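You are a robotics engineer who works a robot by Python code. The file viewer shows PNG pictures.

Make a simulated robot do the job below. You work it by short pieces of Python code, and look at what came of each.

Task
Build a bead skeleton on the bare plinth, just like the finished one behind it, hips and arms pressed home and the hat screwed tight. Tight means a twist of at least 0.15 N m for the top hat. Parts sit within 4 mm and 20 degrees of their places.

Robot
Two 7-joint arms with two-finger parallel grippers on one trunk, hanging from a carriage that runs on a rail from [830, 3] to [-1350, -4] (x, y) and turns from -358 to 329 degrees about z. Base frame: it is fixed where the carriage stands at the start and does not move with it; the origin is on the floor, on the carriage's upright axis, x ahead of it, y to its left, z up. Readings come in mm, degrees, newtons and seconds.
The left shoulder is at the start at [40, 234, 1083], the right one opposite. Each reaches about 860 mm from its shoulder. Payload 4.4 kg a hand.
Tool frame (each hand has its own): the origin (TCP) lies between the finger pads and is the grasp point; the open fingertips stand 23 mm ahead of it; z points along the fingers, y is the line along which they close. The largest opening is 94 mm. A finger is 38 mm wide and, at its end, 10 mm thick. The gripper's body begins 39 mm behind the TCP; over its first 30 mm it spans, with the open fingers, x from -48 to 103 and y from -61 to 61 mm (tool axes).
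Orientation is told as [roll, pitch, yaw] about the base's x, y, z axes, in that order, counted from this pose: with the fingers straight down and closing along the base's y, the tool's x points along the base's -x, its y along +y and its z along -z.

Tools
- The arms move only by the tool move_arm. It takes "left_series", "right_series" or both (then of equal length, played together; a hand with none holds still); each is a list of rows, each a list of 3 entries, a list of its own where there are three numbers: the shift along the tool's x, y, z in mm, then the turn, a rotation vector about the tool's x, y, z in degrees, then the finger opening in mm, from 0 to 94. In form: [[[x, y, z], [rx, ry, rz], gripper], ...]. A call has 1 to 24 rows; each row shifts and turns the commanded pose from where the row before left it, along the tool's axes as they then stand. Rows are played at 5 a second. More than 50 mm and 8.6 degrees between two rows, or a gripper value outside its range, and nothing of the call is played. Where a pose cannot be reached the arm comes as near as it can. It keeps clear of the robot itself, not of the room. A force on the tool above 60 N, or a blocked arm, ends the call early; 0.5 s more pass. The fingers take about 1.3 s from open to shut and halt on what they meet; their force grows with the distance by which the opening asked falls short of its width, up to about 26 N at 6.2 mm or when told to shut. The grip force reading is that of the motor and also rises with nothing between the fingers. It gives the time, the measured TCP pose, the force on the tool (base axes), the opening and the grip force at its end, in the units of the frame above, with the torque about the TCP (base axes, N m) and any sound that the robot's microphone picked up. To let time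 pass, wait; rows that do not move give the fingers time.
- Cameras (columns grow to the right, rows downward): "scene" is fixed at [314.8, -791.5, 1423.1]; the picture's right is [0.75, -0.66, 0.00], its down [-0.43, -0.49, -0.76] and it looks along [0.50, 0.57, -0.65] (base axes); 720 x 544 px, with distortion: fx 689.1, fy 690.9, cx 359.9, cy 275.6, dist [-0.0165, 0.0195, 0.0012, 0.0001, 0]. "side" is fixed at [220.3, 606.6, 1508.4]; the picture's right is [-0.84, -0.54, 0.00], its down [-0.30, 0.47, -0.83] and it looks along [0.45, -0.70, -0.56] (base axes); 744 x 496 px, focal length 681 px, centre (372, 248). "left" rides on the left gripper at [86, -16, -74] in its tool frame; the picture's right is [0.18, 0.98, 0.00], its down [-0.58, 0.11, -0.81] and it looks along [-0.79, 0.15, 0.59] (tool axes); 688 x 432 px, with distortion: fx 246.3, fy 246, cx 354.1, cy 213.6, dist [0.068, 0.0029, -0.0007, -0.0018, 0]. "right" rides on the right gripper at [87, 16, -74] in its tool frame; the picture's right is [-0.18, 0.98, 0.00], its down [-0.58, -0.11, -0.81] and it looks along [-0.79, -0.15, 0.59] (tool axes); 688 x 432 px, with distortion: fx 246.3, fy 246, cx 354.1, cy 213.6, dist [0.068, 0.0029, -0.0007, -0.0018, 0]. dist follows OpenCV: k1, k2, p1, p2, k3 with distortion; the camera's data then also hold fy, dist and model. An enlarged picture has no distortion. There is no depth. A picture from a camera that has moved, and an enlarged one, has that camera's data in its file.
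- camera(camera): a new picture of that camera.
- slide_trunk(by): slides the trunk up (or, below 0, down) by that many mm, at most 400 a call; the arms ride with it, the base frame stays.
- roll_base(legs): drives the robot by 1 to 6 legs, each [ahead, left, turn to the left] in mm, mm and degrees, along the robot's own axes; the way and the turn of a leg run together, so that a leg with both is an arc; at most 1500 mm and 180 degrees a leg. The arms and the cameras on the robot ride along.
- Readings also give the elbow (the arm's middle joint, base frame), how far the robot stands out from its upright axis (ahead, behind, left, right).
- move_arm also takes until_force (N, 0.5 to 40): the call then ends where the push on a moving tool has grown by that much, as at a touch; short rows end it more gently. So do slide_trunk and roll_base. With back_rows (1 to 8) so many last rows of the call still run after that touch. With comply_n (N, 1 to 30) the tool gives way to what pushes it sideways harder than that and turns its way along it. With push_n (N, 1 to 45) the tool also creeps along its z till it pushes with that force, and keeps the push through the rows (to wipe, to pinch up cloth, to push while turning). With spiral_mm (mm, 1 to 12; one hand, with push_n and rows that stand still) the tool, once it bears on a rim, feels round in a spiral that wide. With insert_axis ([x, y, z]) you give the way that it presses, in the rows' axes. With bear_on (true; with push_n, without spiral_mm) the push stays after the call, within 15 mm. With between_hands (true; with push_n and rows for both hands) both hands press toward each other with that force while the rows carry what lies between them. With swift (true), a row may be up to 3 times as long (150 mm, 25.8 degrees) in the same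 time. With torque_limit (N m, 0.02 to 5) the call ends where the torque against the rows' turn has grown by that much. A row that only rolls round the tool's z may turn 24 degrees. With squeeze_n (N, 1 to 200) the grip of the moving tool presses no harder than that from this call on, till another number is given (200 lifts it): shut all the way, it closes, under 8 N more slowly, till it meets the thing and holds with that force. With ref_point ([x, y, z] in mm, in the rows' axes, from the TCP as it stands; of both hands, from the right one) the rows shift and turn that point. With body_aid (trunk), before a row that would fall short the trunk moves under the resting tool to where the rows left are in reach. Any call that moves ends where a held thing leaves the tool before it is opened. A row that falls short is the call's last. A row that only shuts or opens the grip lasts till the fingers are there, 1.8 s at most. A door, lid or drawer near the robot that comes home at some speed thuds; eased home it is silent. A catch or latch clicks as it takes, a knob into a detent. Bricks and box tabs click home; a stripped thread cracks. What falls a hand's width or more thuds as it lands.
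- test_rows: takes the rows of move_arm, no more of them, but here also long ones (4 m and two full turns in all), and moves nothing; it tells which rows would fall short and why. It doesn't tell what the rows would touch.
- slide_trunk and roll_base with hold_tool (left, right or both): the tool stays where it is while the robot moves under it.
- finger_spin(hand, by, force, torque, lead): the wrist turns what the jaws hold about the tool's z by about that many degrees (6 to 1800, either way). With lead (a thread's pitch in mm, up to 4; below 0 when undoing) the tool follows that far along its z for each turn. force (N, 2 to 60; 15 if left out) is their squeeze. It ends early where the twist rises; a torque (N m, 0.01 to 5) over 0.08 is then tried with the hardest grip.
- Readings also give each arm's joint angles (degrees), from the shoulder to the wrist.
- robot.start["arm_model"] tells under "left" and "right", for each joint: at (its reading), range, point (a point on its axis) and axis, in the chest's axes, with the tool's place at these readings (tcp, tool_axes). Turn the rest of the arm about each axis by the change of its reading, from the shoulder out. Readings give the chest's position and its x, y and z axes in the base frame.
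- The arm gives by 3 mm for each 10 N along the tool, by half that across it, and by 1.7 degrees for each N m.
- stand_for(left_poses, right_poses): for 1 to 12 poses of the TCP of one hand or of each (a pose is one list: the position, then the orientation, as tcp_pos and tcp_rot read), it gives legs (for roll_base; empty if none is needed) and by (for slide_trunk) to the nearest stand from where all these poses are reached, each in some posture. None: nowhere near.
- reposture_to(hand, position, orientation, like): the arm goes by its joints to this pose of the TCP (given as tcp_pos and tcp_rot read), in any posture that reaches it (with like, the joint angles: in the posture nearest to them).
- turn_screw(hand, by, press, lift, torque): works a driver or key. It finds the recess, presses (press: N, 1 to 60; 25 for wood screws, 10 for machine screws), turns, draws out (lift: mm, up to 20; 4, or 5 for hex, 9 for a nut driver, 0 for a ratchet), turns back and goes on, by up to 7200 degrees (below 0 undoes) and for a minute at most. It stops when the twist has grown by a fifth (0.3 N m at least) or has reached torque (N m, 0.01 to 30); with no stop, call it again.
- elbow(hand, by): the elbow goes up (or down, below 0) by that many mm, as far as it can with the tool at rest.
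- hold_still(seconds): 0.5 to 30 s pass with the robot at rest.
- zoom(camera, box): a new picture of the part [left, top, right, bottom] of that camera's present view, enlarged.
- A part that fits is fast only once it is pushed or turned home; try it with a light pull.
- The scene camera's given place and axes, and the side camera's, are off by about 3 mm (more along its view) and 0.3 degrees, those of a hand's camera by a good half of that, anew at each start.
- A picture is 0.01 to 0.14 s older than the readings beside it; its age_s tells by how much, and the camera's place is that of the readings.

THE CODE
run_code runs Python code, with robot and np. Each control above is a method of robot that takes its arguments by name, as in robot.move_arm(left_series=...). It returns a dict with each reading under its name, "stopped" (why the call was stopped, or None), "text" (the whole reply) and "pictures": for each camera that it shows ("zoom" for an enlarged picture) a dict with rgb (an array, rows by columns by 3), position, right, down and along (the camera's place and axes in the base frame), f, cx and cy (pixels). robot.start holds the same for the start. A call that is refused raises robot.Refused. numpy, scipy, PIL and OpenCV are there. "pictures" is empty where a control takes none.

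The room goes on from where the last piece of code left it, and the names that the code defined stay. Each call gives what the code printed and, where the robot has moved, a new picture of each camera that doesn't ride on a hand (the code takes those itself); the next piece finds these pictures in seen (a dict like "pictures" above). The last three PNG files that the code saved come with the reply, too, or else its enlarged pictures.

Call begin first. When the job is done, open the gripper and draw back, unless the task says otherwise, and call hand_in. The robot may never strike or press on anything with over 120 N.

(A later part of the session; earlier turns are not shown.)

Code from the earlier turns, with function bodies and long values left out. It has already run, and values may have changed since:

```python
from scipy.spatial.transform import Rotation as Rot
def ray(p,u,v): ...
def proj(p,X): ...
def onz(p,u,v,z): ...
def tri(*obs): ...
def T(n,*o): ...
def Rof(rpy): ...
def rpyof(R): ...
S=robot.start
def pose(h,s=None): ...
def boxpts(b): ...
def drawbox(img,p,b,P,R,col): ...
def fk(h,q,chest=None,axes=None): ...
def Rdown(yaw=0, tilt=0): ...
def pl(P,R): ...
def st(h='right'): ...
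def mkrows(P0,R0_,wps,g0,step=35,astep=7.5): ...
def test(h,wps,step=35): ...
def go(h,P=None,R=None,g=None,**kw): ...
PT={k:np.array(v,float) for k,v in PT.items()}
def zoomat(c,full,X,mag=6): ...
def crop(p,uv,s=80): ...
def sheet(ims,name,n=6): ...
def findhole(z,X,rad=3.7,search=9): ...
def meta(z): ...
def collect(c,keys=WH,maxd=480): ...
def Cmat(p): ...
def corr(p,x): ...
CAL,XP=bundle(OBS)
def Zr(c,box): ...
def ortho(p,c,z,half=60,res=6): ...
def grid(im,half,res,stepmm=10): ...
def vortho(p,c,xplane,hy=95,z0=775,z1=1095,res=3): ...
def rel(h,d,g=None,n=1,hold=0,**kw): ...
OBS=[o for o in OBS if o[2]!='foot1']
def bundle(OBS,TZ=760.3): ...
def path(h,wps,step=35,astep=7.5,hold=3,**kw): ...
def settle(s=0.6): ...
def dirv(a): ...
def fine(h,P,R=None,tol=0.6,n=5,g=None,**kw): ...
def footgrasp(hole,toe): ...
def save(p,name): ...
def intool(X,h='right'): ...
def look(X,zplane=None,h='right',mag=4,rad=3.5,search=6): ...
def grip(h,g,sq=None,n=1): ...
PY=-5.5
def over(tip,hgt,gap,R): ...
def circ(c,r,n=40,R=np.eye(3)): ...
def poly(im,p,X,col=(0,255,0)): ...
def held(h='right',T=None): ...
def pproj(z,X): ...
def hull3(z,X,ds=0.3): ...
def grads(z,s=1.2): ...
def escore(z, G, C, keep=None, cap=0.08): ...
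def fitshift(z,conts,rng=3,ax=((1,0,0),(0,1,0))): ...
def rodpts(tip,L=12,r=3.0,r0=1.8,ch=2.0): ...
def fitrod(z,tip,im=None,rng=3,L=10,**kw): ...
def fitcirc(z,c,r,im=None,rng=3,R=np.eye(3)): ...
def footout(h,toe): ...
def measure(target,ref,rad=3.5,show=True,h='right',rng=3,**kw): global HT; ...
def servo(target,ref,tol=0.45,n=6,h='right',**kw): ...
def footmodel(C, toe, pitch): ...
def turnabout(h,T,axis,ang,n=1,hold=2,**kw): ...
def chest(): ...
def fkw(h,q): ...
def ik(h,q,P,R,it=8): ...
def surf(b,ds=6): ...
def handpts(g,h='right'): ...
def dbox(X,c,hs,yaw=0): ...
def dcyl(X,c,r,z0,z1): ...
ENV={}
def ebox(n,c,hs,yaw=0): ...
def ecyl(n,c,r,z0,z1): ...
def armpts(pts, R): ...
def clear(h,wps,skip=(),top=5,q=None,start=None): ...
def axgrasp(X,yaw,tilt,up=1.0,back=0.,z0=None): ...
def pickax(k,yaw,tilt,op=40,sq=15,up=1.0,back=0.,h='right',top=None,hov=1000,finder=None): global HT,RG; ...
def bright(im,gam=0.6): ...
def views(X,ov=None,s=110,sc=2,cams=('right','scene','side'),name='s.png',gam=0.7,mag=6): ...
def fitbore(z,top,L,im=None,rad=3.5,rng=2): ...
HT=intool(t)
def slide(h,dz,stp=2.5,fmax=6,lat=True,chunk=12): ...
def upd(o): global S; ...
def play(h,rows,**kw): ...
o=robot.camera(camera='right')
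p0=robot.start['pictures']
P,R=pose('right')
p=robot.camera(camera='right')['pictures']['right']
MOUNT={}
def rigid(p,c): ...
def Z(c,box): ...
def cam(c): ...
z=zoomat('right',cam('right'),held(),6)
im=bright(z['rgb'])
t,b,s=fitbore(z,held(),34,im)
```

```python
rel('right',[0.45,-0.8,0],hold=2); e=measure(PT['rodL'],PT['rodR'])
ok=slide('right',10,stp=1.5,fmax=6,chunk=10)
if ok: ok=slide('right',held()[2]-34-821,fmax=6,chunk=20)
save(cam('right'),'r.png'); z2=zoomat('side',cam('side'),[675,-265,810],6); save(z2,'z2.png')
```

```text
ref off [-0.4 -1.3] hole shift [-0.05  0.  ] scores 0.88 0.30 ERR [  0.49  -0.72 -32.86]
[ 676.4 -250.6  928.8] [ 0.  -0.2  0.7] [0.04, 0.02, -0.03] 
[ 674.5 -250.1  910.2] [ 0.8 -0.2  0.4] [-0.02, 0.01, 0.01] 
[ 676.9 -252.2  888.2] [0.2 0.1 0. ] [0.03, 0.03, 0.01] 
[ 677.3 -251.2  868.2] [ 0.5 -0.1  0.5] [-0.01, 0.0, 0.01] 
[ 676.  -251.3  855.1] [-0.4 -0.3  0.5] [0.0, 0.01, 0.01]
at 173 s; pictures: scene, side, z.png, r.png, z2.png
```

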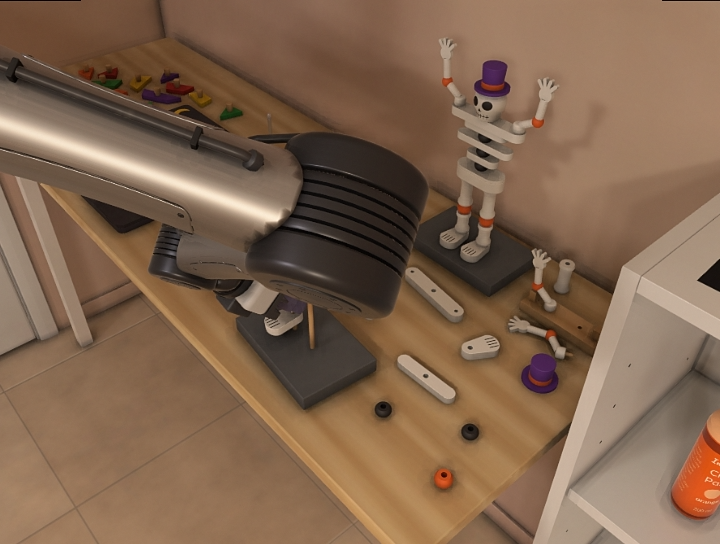

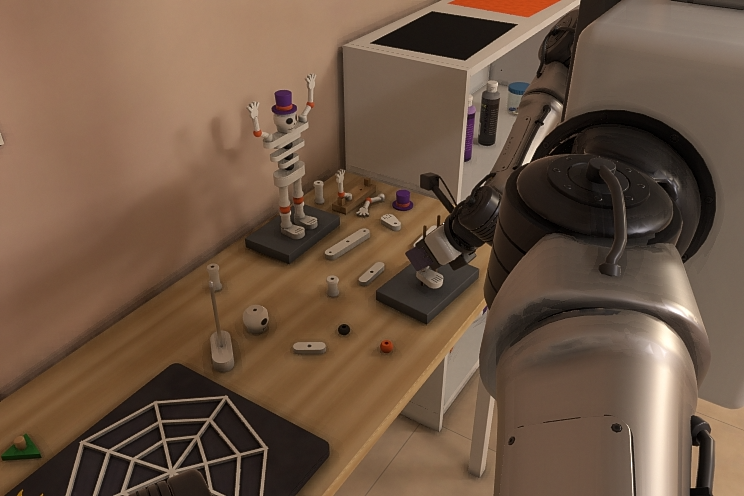

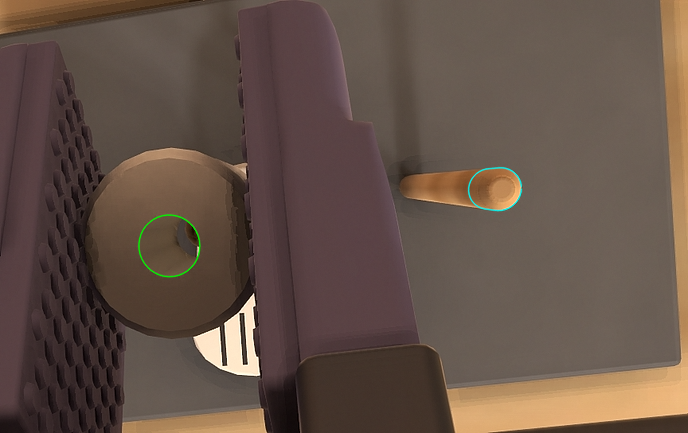

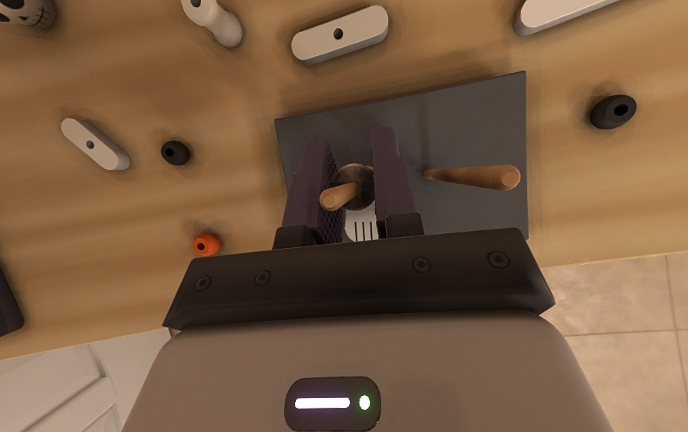

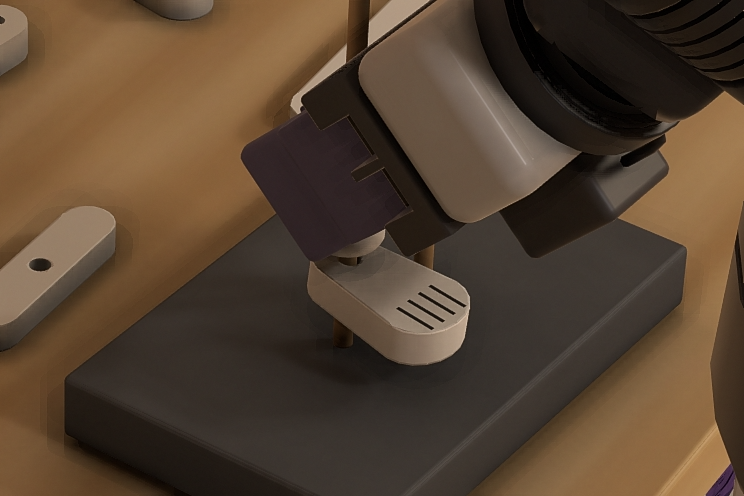

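```python
ok=slide('right',30,stp=2,fmax=6,chunk=10)
z2=zoomat('side',cam('side'),[675,-265,810],6); save(z2,'z2.png'); save(cam('right'),'r.png')
```

```text
[ 676.1 -250.2  846.2] [ 0.4  0.  -0.2] [-0.01, 0.02, 0.01] 
[ 677.4 -250.9  834.4] [-0.2  0.7 -0.1] [0.01, -0.03, 0.02] 
STOPPED stopped in row 5 (right hand): t
[ 677.  -251.4  829.2] [ 0.   0.  -0.1] [-0.02, -0.02, 0.01] STOP
at 178 s; pictures: scene, side, z2.png, r.png
```

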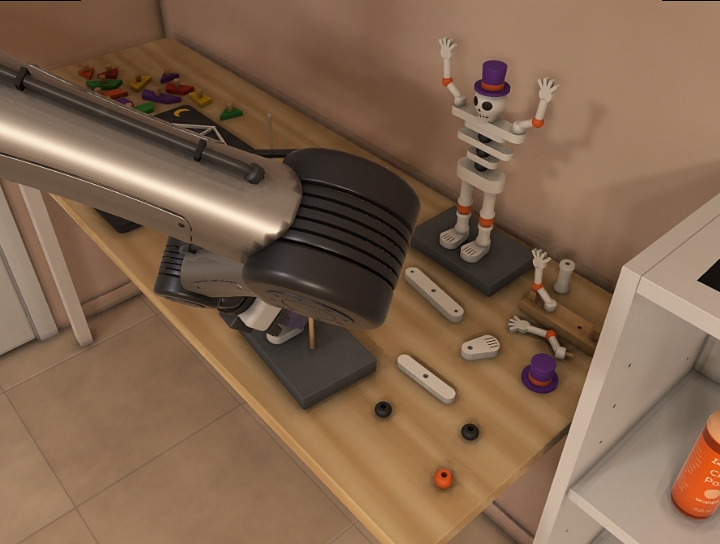

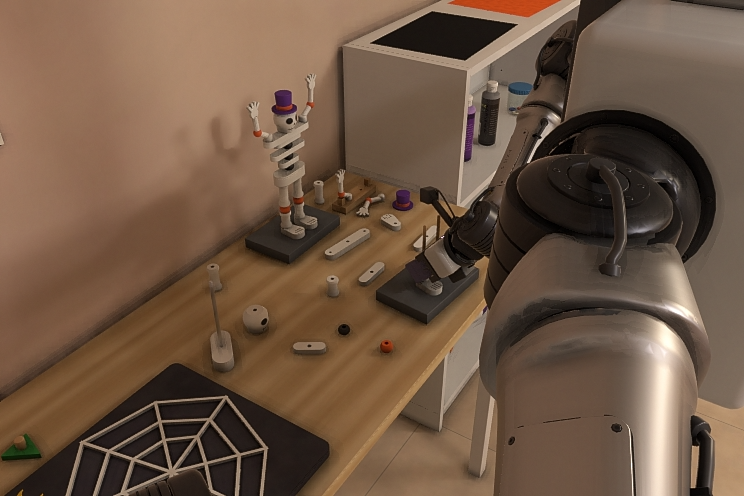

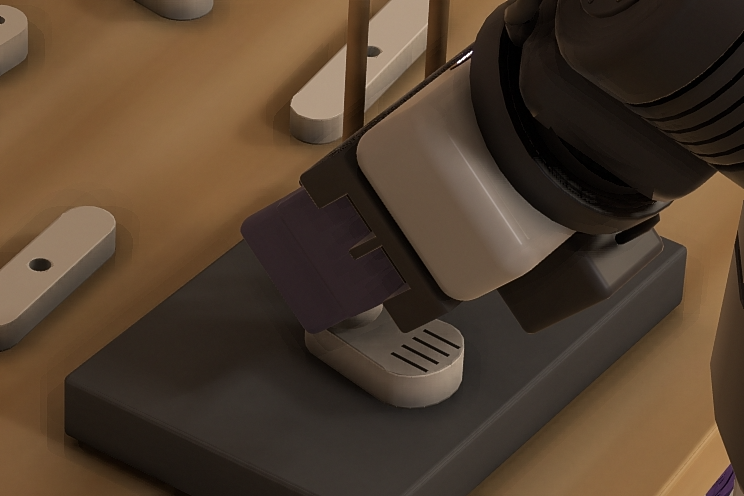

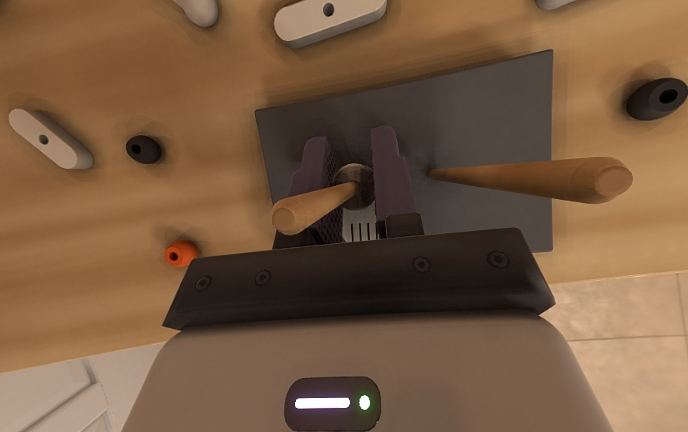

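```python
def leave(h='right',op=30,back=45,top=985):
    grip(h,op,None,2); P,R=pose(h)
    path(h,[(P-R[:,2]*back+[0,0,10],R,None)],step=10,hold=0); P=pose(h)[0]
    if top and top>P[2]: path(h,[([P[0],P[1],top],R,None)])
leave(); st()
ecyl('legL',PT['rodL'],11,782,829)
Pg,Rg=footgrasp(PT['foot2'],-27)
w=[([730,-330,1000],Rdown(75,20),44),([Pg[0],Pg[1],980],Rg,44),(Pg+[0,0,25],Rg,44)]
clear('right',w+[(Pg,Rg,44)],skip=('foot2','table')); print(test('right',w))
```

```text
pos err [ 1.42 -1.69 -1.97]
  >> right hand out of reach, approached as far as the arm can: row 4 (row 4: joint 4 at its end (1 is at the shoulder); short by 5.0 mm and 0.0 degrees)
pos err [-2.3  3.5  8.3]
right t 182.3 P [642.5, -250.0, 976.7] rot [-0.1, 44.8, 174.5] F [-0.1, -0.1, 0.4] T [-0.02, 0.0, -0.01] gap 29.8 gf 0.2 q [76.1, 60.7, -118.7, 144.2, 6.7, -82.8, -73.5] el [511.2, -547.2, 1203.6] stop None
ikerr 4.6 q [ 60.  24. -77.  13.  89. -82.  13.] el [ 622. -358. 1095.] [('finger/hat', 14), ('finger/arm2', 23), ('body/hat', 25), ('finger/shC', 26), ('body/arm1', 29)]
every row is in reach
at 182 s; pictures: scene, side
```

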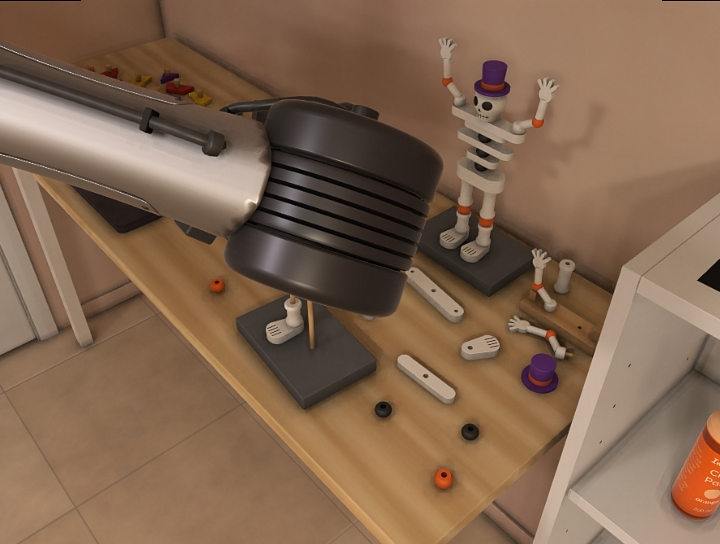

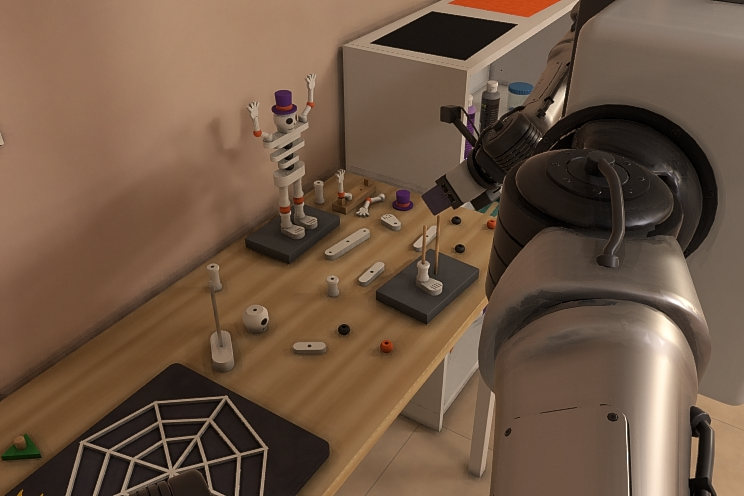

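```python
def trunk(z,hold='right'):
    by=z-S['chest position'][2]
    if abs(by)>8: upd(robot.slide_trunk(by=float(by),**({'hold_tool':hold} if hold else {}))); settle()
    print('chest',S['chest position'])
path('right',w[:1]); trunk(1195)
clear('right',w[1:]+[(Pg,Rg,44)],skip=('foot2','table'))
path('right',w[1:]); st()
X=PT['foot2'].copy(); z=zoomat('right',cam('right'),X+10*dirv(-27),3); X,s=fitcirc(z,X,3.5); print(X-PT['foot2'],s)
im=z['rgb'].copy()
for Y in footmodel(X-[0,0,6],-27,0): poly(im,z,Y,(255,255,0))
save(im,'z.png')
```

```text
pos err [ 2.9 -2.3 -1. ]
chest [272.3, 0.4, 1192.3]
ikerr 0.3 q [ 62.  38. -76.  42.  88. -89.  29.] el [ 594. -441. 1053.] [('finger/hat', 14), ('finger/arm2', 23), ('body/hat', 25), ('finger/shC', 26), ('body/arm1', 29)]
right t 192.9 P [849.1, -426.8, 815.4] rot [-0.2, 20.0, -26.9] F [-0.4, -0.8, 0.4] T [0.01, 0.02, 0.0] gap 43.7 gf 0.0 q [67.8, 41.9, -86.0, 48.8, 95.6, -87.8, 32.2] el [593.0, -458.6, 1076.0] stop None
[-1.2 -1.   0. ] 0.620345508824569
at 193 s; pictures: scene, side, z.png
```

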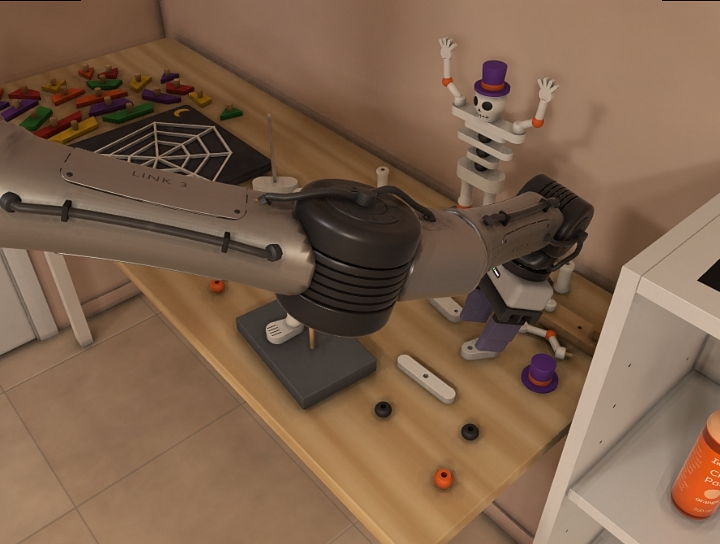

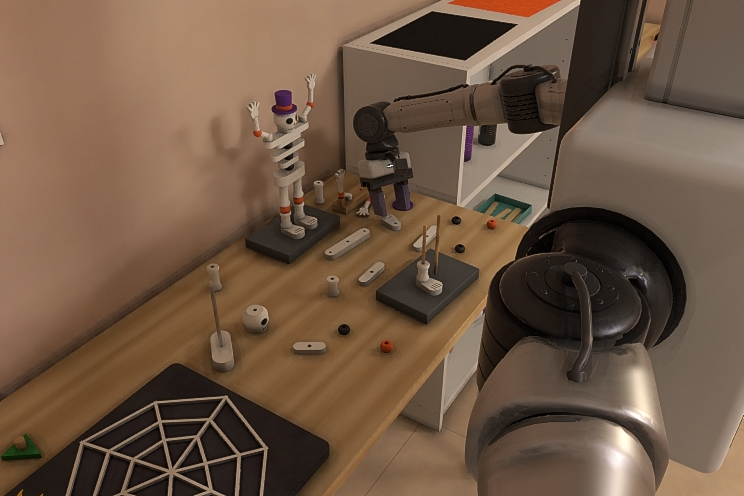

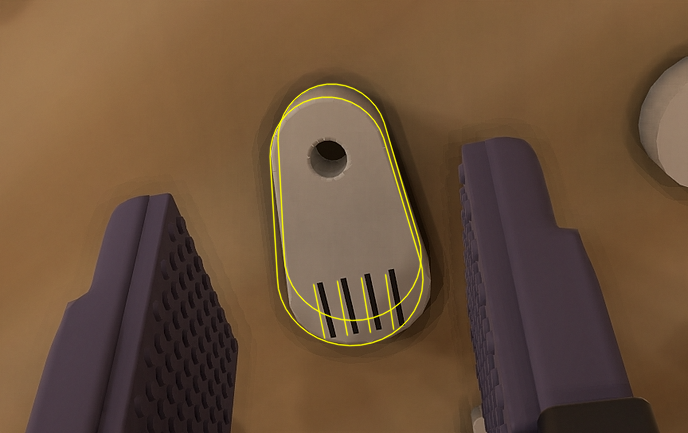

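```python
X=(X+PT['foot2'])/2; Pg,Rg=footgrasp(X,-25)
go('right',Pg+[0,0,6],Rg,step=8); Xn,s=fitcirc(zoomat('right',cam('right'),X,4),X,3.5); print(Xn-X); X=(X+Xn)/2
Pg,Rg=footgrasp(X,-25); go('right',Pg-[0,0,3.5],Rg,step=1.5,until_force=3); settle(); st()
grip('right',0,20,3); st()
X,s=fitcirc(zoomat('right',cam('right'),X,4),X,3.5); HT=intool(X); print(HT); ENV.pop('foot2')
P,R=pose('right'); go('right',P+[0,0,30],step=8)
X,s=fitcirc(zoomat('right',cam('right'),held(),4),held(),3.5); print(intool(X))
Rp=Rdown(180+PY,20)
w=[([P[0]-20,P[1],985],R,None),([760,-360,1000],Rdown(75,20),None)]; path('right',w); trunk(1270)
w=[(over(PT['rodR'],12,45,Rp),Rp,None),(over(PT['rodR'],12,10,Rp),Rp,None)]
clear('right',w+[(over(PT['rodR'],12,-75,Rp),Rp,None)],skip=('rodR',))
path('right',w[:1]); go('right',*w[1],step=12); st()
e=measure(PT['rodR'],PT['rodL']); print(HT)
V=views(held()+[-10,0,-6],[(Y,(255,255,0)) for Y in footmodel(held()-[0,0,6],174.5,0)],s=130,sc=2,cams=('right','side'))
```

```text
pos err [-1.94  0.81  0.21]
[-0.4 -0.5  0. ]
STOPPED stopped in row 7 (right hand): t
pos err [-1.44 -0.14 -1.99]
right t 196.7 P [851.8, -427.0, 788.1] rot [0.2, 19.9, -24.9] F [0.4, 0.1, 0.8] T [-0.01, 0.05, 0.01] gap 43.7 gf 0.1 q [65.6, 38.9, -85.7, 42.9, 94.8, -86.1, 27.3] el [598.4, -440.9, 1064.2] stop None
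right t 198.2 P [851.7, -427.0, 788.1] rot [0.1, 19.9, -24.9] F [0.4, -0.7, 1.1] T [-0.01, 0.02, -0.01] gap 29.3 gf 18.4 q [65.6, 38.9, -85.7, 42.9, 94.8, -86.1, 27.3] el [598.4, -440.9, 1064.2] stop None
[14.42 -0.2  22.05]
[14.61 -0.24 22.12]
pos err [-1.4  2.1  0.3]
chest [271.5, 1.4, 1271.0]
ikerr 0.0 q [  69.   61. -116.  124.   30.  -60.  -88.] el [ 502. -546. 1185.] [('body/rodR', 8), ('body/rodL', 8), ('finger/legL', 25), ('finger/rodL', 25), ('cam/rodR', 48)]
right t 211.8 P [652.9, -291.3, 944.9] rot [0.3, 20.4, 174.7] F [-0.3, 0.5, -0.2] T [0.02, -0.03, -0.01] gap 29.3 gf 17.8 q [77.9, 66.5, -112.4, 133.5, 40.6, -67.7, -93.5] el [482.4, -565.4, 1220.2] stop None
ref off [-0.45 -0.95] hole shift [ 0.  -0.1] scores 0.85 0.34 ERR [ -1.87  -0.12 -21.8 ]
[14.43 -0.1  22.05]
at 212 s; pictures: scene, side, z.png, s.png
```

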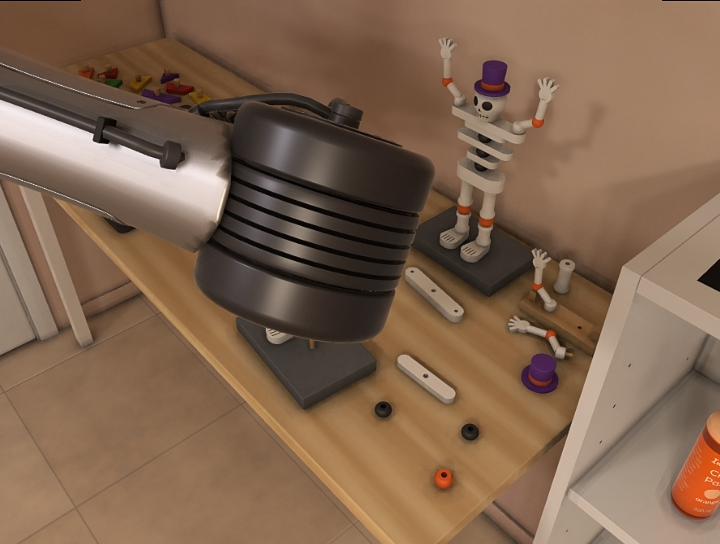

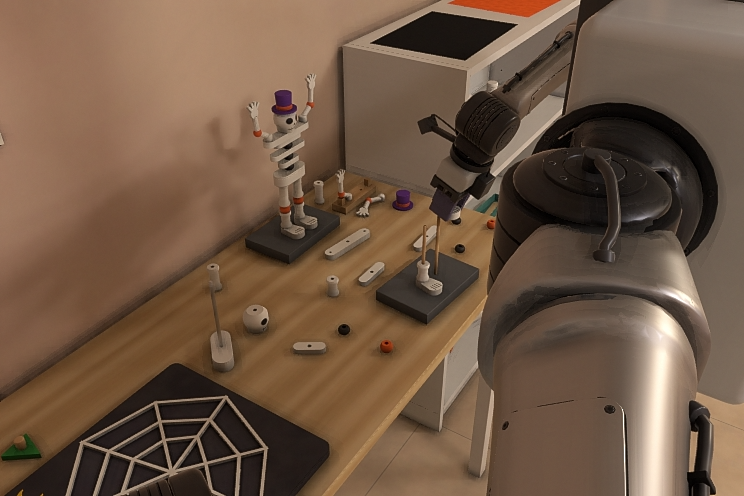

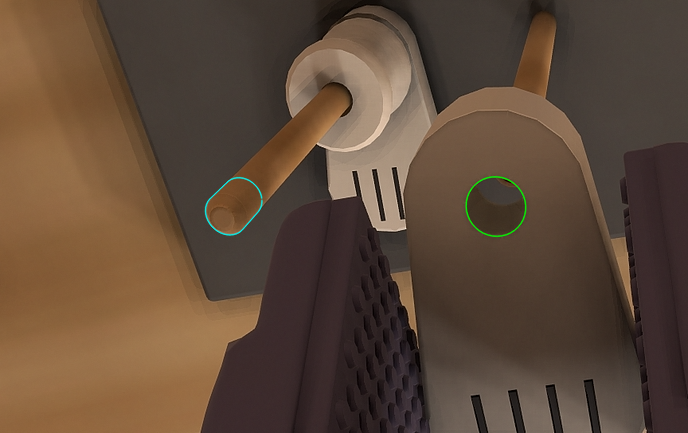

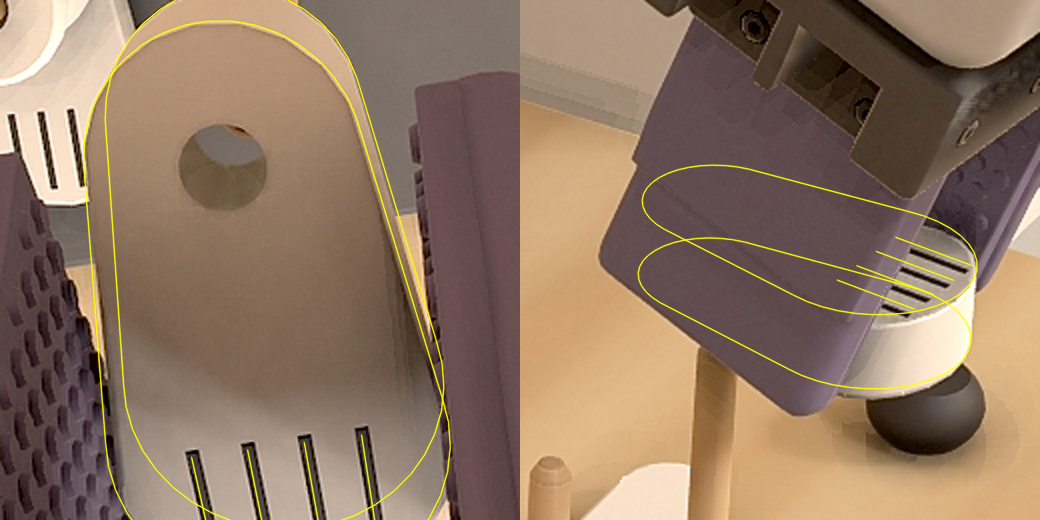

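```python
rel('right',[e[0],e[1],-5.5],n=2,hold=2)
e=servo(PT['rodR'],PT['rodL'],tol=0.4)
if np.linalg.norm(e[:2])<0.7:
    ok=slide('right',15,stp=1.5,fmax=4,chunk=15)
    e=measure(PT['rodR'],PT['rodL'])
    if ok: ok=slide('right',held()[2]-12-838,fmax=4,chunk=15)
save(cam('right'),'r.png'); z2=zoomat('side',cam('side'),[675,-275,840],5); save(z2,'z2.png')
```

```text
ref off [-2.2 -0.6] hole shift [-0.05  0.  ] scores 0.82 0.37 ERR [  0.13  -0.17 -15.4 ]
[ 673.3 -292.8  908.4] [-0.1  0.  -0.4] [-0.02, 0.01, 0.02] 
[ 673.3 -292.8  908.5] [0.5 0.  0.3] [0.01, 0.0, -0.01] 
ref off [ 0.3 -1. ] hole shift [-0.1   0.05] scores 0.68 0.62 ERR [-0.27 -0.72 -1.  ]
[ 671.5 -292.3  896.4] [-0.3 -0.6  0.1] [0.05, -0.01, -0.01] 
[ 671.5 -293.5  879. ] [ 0.2 -0.4  0. ] [0.0, 0.01, 0.03] 
[ 672.3 -294.2  864. ] [-0.2 -0.1  0.2] [0.02, 0.01, 0.01] 
[ 671.3 -293.6  848.3] [1.  0.  0.4] [0.0, 0.05, 0.04]
at 225 s; pictures: scene, side, z.png, r.png, z2.png
```

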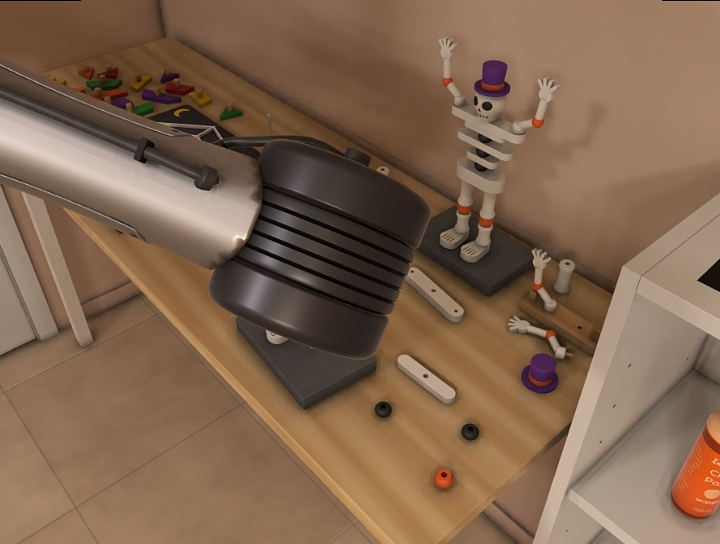

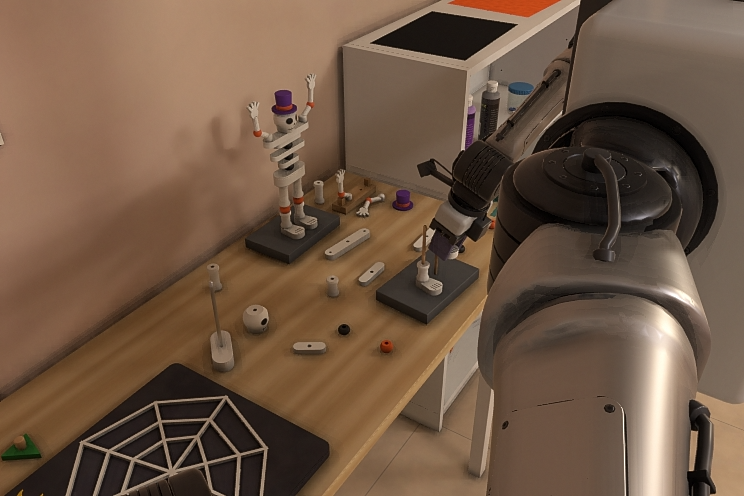

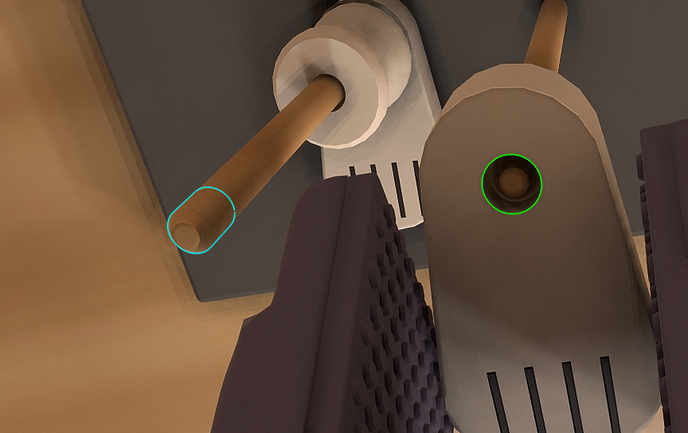

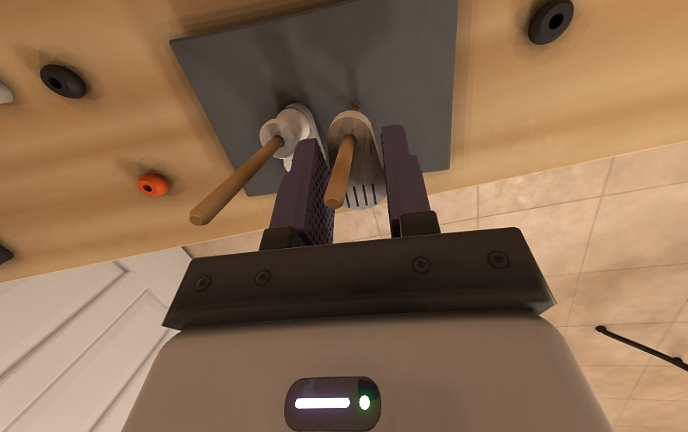

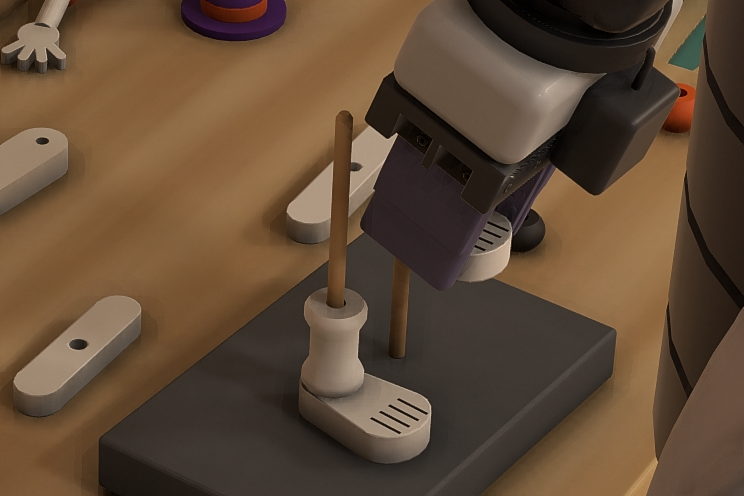

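```python
ok=slide('right',20,fmax=4,chunk=20)
grip('right',37,None,3); P,R=pose('right')
path('right',[(P+[-8,0,10],R,None),(P+[-15,0,60],R,None),([P[0]-10,P[1],975],R,None)],step=15)
z2=zoomat('side',cam('side'),[675,-275,820],5); save(z2,'z2.png')
for yaw in (120,135,150):
    Pg,Rg=axgrasp(PT['shin2'],yaw,45); print(yaw,end=' ')
    clear('right',[([Pg[0],Pg[1],1000],Rg,40),(Pg,Rg,40)],skip=('shin2','table'),top=4)
```

```text
[ 671.9 -293.2  831.7] [2.6 1.  0.4] [-0.03, -0.05, 0.01] 
[ 671.4 -293.2  826.8] [-0.2 -0.7 -1.4] [0.02, 0.01, 0.01] 
pos err [-1.9 -0.3  0.8]
120 ikerr 0.3 q [  60.   17. -107.   74.   32.  -92.  -42.] el [ 627. -314. 1080.] [('finger/ribM', 19), ('body/bk1', 30), ('body/shin2', 31), ('body/table', 32)]
135 ikerr 0.3 q [  61.   21. -110.   81.   25.  -85.  -49.] el [ 625. -337. 1087.] [('finger/ribM', 19), ('body/shin2', 31), ('body/plinth', 31), ('body/bk1', 32)]
150 ikerr 0.0 q [  61.   25. -111.   86.   17.  -77.  -57.] el [ 617. -363. 1091.] [('finger/ribM', 21), ('body/plinth', 22), ('body/bk1', 30), ('body/shin2', 31)]
at 233 s; pictures: scene, side, z2.png
```

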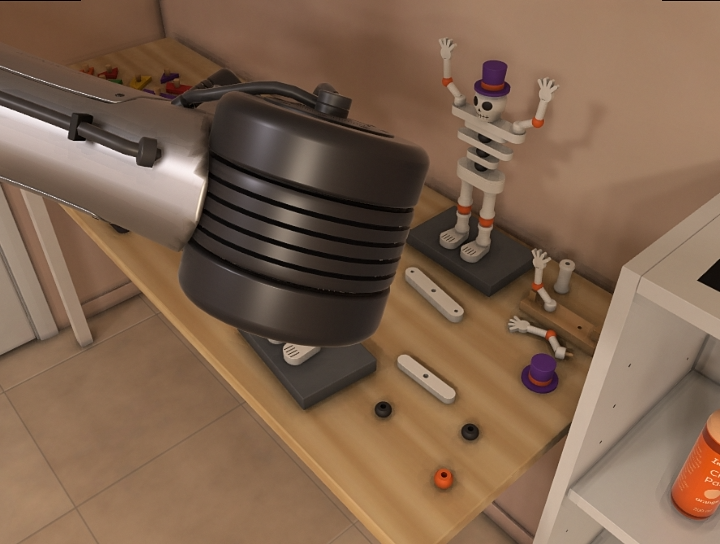

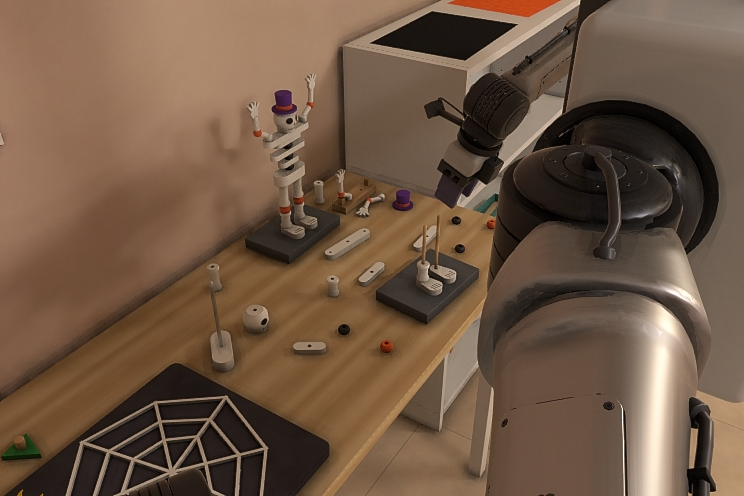

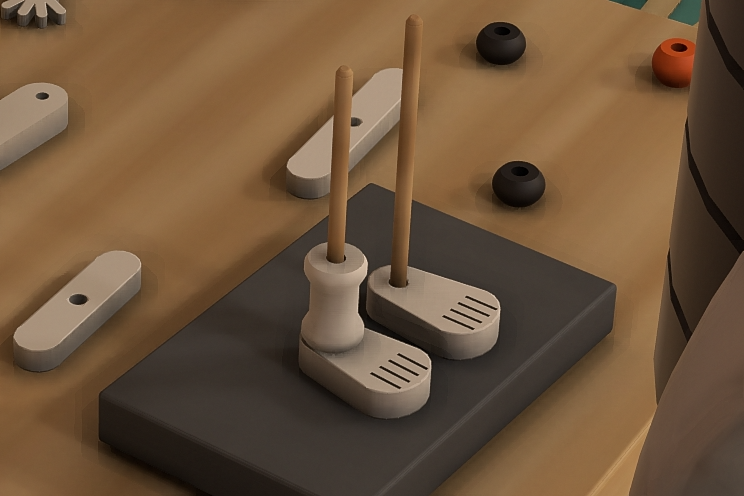

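```python
def locate(keys,h='right',r=None):
    r=r or cam(h); A=np.diag([1,1,1.])*(0.15/0.8)**2; b=np.zeros(3); out=[]
    for k in keys:
        z=zoomat(h,r,PT[k],6)
        if z is None: continue
        X,s=fitcirc(z,PT[k],3.5,None,3.4)
        if s<0.3: print('weak',k,s); continue
        d=X-z['position']; d/=np.linalg.norm(d); M=np.eye(3)-np.outer(d,d); A+=M; b+=M@(X-PT[k]); out.append((k,M,X-PT[k]))
    t=np.linalg.solve(A,b); print('  locate',t,[(k,round(float(np.linalg.norm(M@(e-t))),2)) for k,M,e in out]); return t
def measure2(target,keys,rad=3.5,h='right',L=None):
    global HT
    r=cam(h); t=locate(keys,h,r); c=held(h); z=zoomat(h,r,c,5); im=bright(z['rgb'])
    hh,s2=fitcirc(z,c,rad,im,2); HT=intool(hh,h); e=target+t-hh
    poly(im,z,circ(target+t-[0,0,2],3),(0,255,255))
    if L: poly(im,z,circ(hh-[0,0,L],3.5),(255,0,0))
    print('hole shift',(hh-c)[:2],'%.2f'%s2,'ERR',e); save(im,'z.png'); return e
def servo2(target,keys,tol=0.4,n=6,h='right',**kw):
    for i in range(n):
        e=measure2(target,keys,h=h,**kw)
        if np.linalg.norm(e[:2])<tol: return e
        k=0.9 if np.linalg.norm(e[:2])>1.5 else 0.8
        rel(h,[k*e[0],k*e[1],0],hold=3)
    return measure2(target,keys,h=h,**kw)
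pickax('shin2',140,45)
P,R=pose('right'); go('right',P+[0,0,40],step=10)
z=zoomat('right',cam('right'),held(),5); im=bright(z['rgb']); t,b,s=fitbore(z,held(),34,im); print(t-held(),b-t,s); save(im,'b.png'); HT=intool(t)
Rp=Rdown(180+PY,45); P,R=pose('right')
w=[([P[0],P[1],975],R,None),(over(PT['rodR'],34,32,Rp),Rp,None),(over(PT['rodR'],34,4,Rp),Rp,None)]
clear('right',w+[(over(PT['rodR'],34,-113,Rp),Rp,None)],skip=('rodR',)); print(test('right',w))
path('right',w[:2]); go('right',*w[2],step=8); st()
e=servo2(PT['rodR'],['ribM','ribL','ribS'],L=34)
```

```text
pos err [ 1.38  1.84 -1.26]
right t 235.7 P [808.6, -168.4, 840.3] rot [-0.3, 44.8, 139.6] F [-0.5, 0.8, -0.4] T [0.03, 0.0, -0.04] gap 40.4 gf 0.0 q [66.2, 25.0, -110.0, 91.5, 25.9, -87.5, -51.9] el [633.0, -365.6, 1119.8] stop None
seen [-1.05  0.45  0.  ]
pos err [-1.87 -0.91  1.  ]
seen [-0.6  -0.35  0.  ]
right t 239.1 P [809.2, -167.2, 791.1] rot [0.3, 45.2, 140.2] F [0.1, 0.4, 0.3] T [-0.02, -0.02, 0.0] gap 40.4 gf 0.1 q [61.8, 21.8, -111.2, 83.5, 22.9, -83.2, -51.1] el [621.7, -345.0, 1089.1] stop None
right t 241.5 P [809.2, -167.3, 791.1] rot [0.3, 45.3, 140.2] F [0.5, -0.2, 0.8] T [0.0, -0.05, -0.01] gap 18.7 gf 15.4 q [61.8, 21.8, -111.2, 83.5, 22.9, -83.2, -51.1] el [623.5, -345.3, 1089.2] stop None
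HT [4.82 0.04 0.27] 0.36894218422229325
pos err [ 0.9  1.1 -2.1]
[-0.05  0.    0.  ] [  0.   -0.1 -34. ] (np.float64(0.33351552853770866), np.float64(0.5004992372582305))
ikerr 0.3 q [  63.   56. -124.  119.  -10.  -66.  -62.] el [ 513. -527. 1148.] [('body/rodR', 10), ('body/rodL', 11), ('finger/plinth', 13), ('finger/legL', 17), ('cam/rodR', 18)]
every row is in reach
pos err [-0.04 -2.73  2.14]
right t 247.5 P [668.1, -293.3, 943.2] rot [0.1, 44.9, 174.4] F [-0.3, -0.3, -0.4] T [-0.03, 0.01, -0.04] gap 18.7 gf 14.7 q [76.8, 65.1, -122.4, 135.6, 3.1, -70.6, -74.1] el [487.7, -561.7, 1207.9] stop None
  locate [-1.29 -1.01  0.59] [('ribM', 0.13), ('ribL', 0.17), ('ribS', 0.23)]
hole shift [0.05 0.  ] 0.28 ERR [ -0.38   0.27 -38.36]
  locate [-1.27 -0.98  0.64] [('ribM', 0.11), ('ribL', 0.15), ('ribS', 0.2)]
hole shift [0. 0.] 0.27 ERR [ -0.46   0.3  -38.42]
  locate [-1.25 -1.01  0.59] [('ribM', 0.12), ('ribL', 0.2), ('ribS', 0.24)]
hole shift [0. 0.] 0.27 ERR [ -0.45   0.27 -38.46]
  locate [-0.58 -0.82 -0.94] [('ribM', 0.11), ('ribL', 0.21), ('ribS', 0.24)]
hole shift [0. 0.] 0.24 ERR [  0.22  -0.44 -39.3 ]
  locate [-0.64 -0.89 -0.91] [('ribM', 0.1), ('ribL', 0.2), ('ribS', 0.24)]
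hole shift [0. 0.] 0.24 ERR [  0.26  -0.41 -39.26]
  locate [-0.83  0.2  -0.12] [('ribM', 0.09), ('ribL', 0.18), ('ribS', 0.22)]
hole shift [0. 0.] 0.27 ERR [ -0.23   0.08 -38.58]
at 252 s; pictures: scene, side, b.png, z.png
```

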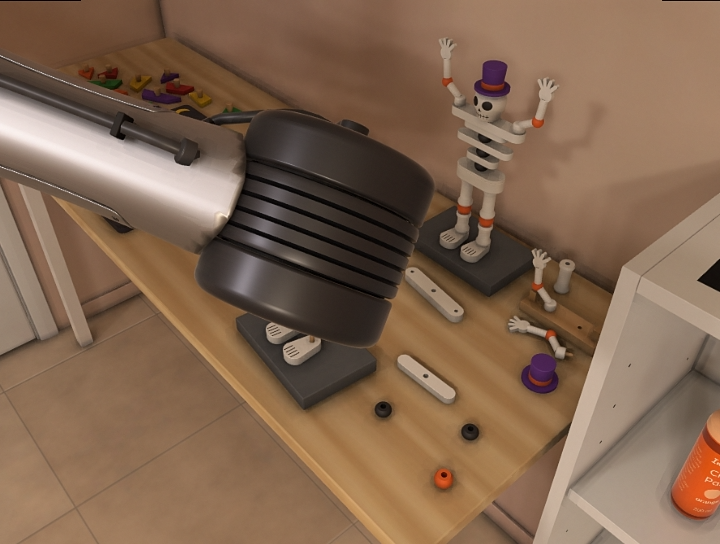

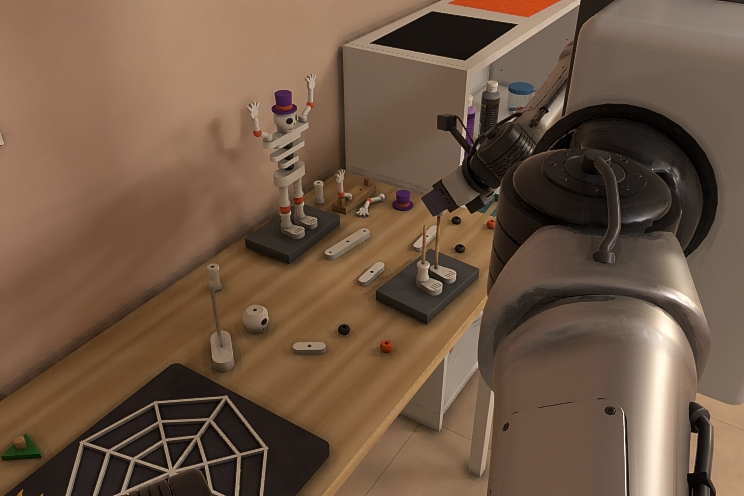

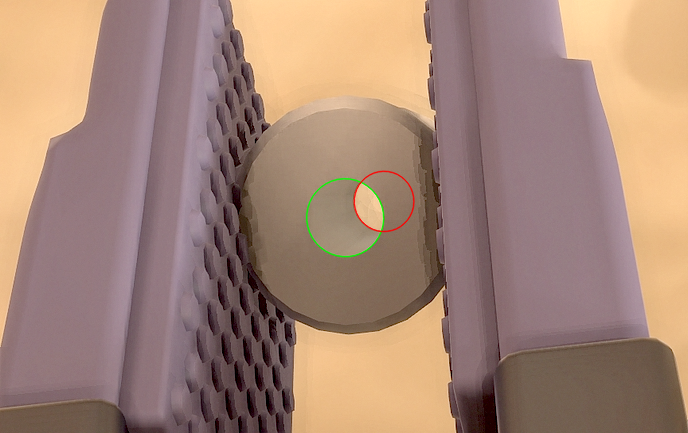

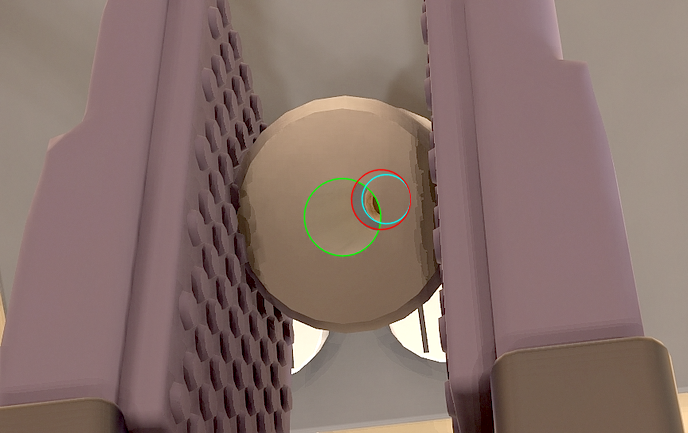

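```python
def slide(h,dz,stp=2.5,fmax=6,lat=True,chunk=12):
    z0=held(h)[2]; done=0; n=0
    while done<dz-1.5 and n<30:
        n+=1; d=min(chunk,dz-done)
        o=rel(h,[0,0,-d],n=max(1,int(round(d/stp))),until_force=fmax)
        settle(0.5); F=np.array(S[h+'_wrist_force']); done=z0-held(h)[2]
        print(np.round(held(h),1),F,S[h+'_torque'],'STOP' if o['stopped'] else '')
        if o['stopped'] or F[2]>fmax: return False
        if lat and np.linalg.norm(F[:2])>1.2:
            v=np.clip(F[:2]*0.25,-0.8,0.8); rel(h,[v[0],v[1],0])
        if d<chunk: break
    return True
rel('right',[-0.2,-0.4,0],hold=2)
ok=slide('right',14,stp=1.5,fmax=6,chunk=14)
if ok: ok=slide('right',held()[2]-836,fmax=6,chunk=25)
if ok: ok=slide('right',12,stp=1.5,fmax=5)
save(cam('right'),'r.png'); z2=zoomat('side',cam('side'),[675,-275,820],5); save(z2,'z2.png')
```

```text
[ 672.5 -295.4  931.8] [-0.1  1.1  0.2] [0.01, 0.04, 0.04] 
[ 671.9 -294.1  907.5] [0.2 1.1 1. ] [0.02, -0.04, -0.01] 
STOPPED stopped in row 7 (right hand): t
[ 672.4 -293.7  894.4] [0.  3.  0.1] [0.0, -0.02, 0.02] STOP
at 261 s; pictures: scene, side, r.png, z2.png
```

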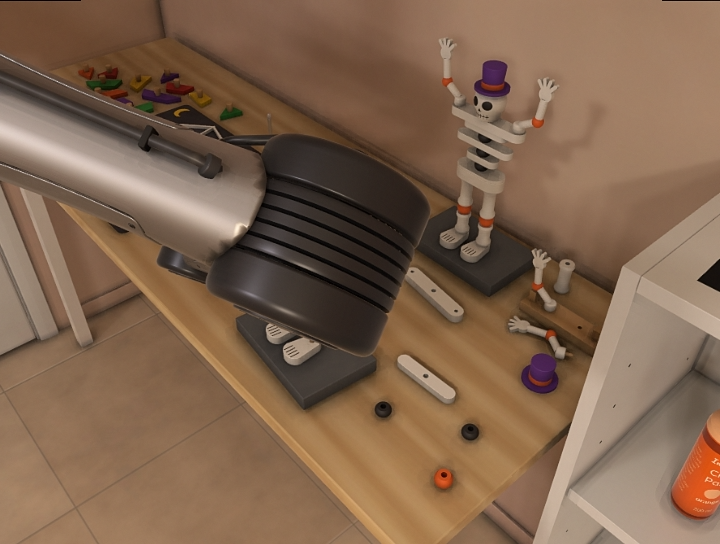

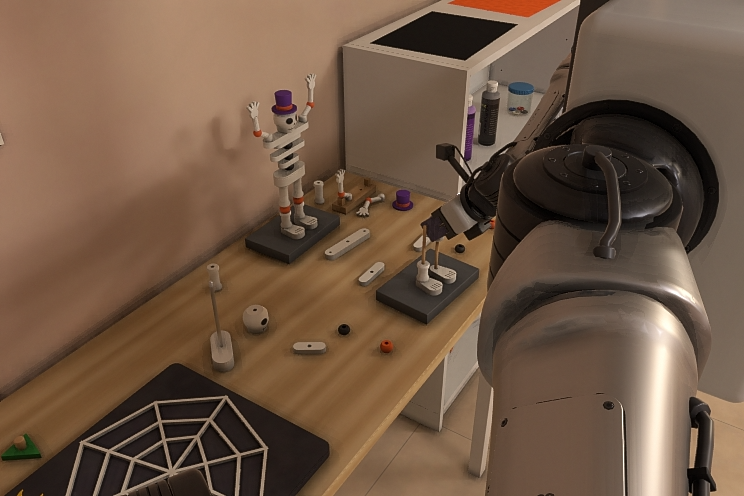

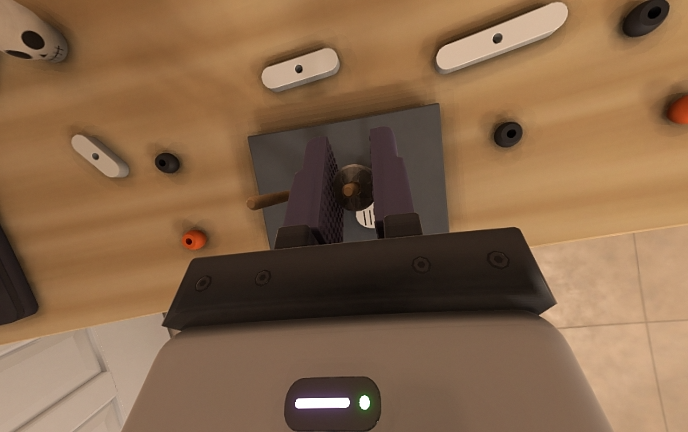

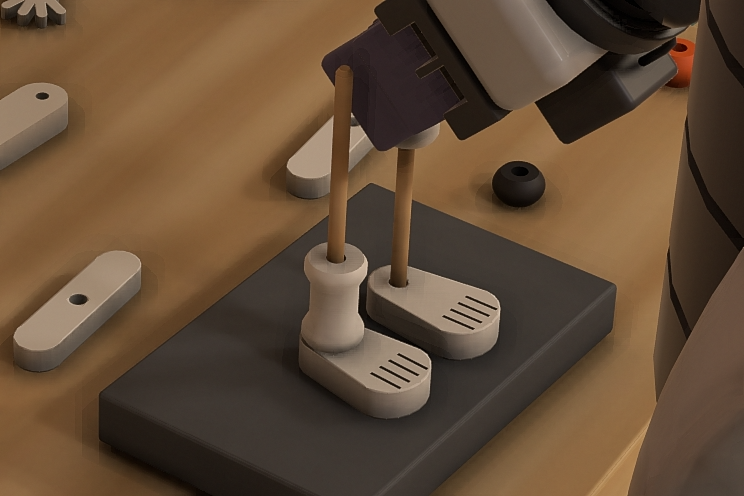

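```python
def slideto(ztop,h='right',fmax=6,chunk=22,tries=3,touch=True):
    bad=0
    for n in range(25):
        F=np.array(S[h+'_wrist_force'])
        if np.linalg.norm(F[:2])>1.2:
            v=np.clip(F[:2]*0.3,-1,1); rel(h,[v[0],v[1],0])
        rem=held(h)[2]-ztop
        if rem>8: d=min(chunk,rem-5); stp=2.5
        elif touch: d=rem+4; stp=1.2
        else: d=rem; stp=2
        if d<=0.5: return True
        o=rel(h,[0,0,-d],n=max(1,int(round(d/stp))),until_force=fmax); settle(0.5)
        print(np.round(held(h),1),S[h+'_wrist_force'],S[h+'_torque'],'STOP' if o['stopped'] else '')
        if rem<=8 and (not o['stopped'] or held(h)[2]-ztop<2.5): return True
        if o['stopped']:
            bad+=1
            if bad>=tries: return False
    return False
ok=slideto(828.5); print(ok)
if ok: leave(op=28,back=35,top=965)
z2=zoomat('side',cam('side'),[675,-275,820],5); save(z2,'z2.png')
ecyl('legR',PT['rodR'],11,782,829)
for yaw in (90,120,150,180):
    Pg,Rg=axgrasp(PT['or1'],yaw,45); print(yaw,end=' ')
    clear('right',[([Pg[0],Pg[1],980],Rg,40),(Pg,Rg,40)],skip=('or1','table'),top=4)
```

```text
[ 671.2 -293.2  870.8] [0.1, 0.1, 0.3] [0.02, 0.04, 0.03] 
[ 671.6 -292.4  851. ] [-0.1, 1.0, -0.6] [0.0, 0.0, -0.02] 
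[ 672.4 -293.7  832.4] [-1.3, 1.5, 0.3] [0.01, -0.02, -0.02] 
STOPPED stopped in row 5 (right hand): t
[ 672.9 -294.5  830.6] [0.4, -0.4, 1.0] [-0.01, -0.04, 0.0] STOP
True
pos err [-0.   -2.24 -0.01]
pos err [ 0.1  2.6 -1.2]
90 ikerr 0.1 q [  53.   10. -105.   84.   51. -113.   -4.] el [ 609. -270. 1043.] [('body/table', 32), ('finger/rodL', 36), ('finger/bk1', 39), ('finger/rodR', 40)]
120 ikerr 0.1 q [  51.   14. -107.   95.   28. -112.  -27.] el [ 594. -295. 1029.] [('body/table', 32), ('finger/bk1', 37), ('finger/rodL', 37), ('finger/rodR', 39)]
150 ikerr 0.0 q [  48.   21. -108.  104.    6. -102.  -51.] el [ 574. -339. 1023.] [('body/table', 32), ('finger/rodL', 37), ('finger/bk1', 38), ('finger/rodR', 39)]
180 ikerr 0.0 q [  56.   26. -121.  111.   -3.  -83.  -62.] el [ 594. -374. 1065.] [('body/table', 32), ('finger/rodL', 38), ('finger/rodR', 38), ('body/or1', 44)]
at 275 s; pictures: scene, side, z2.png
```

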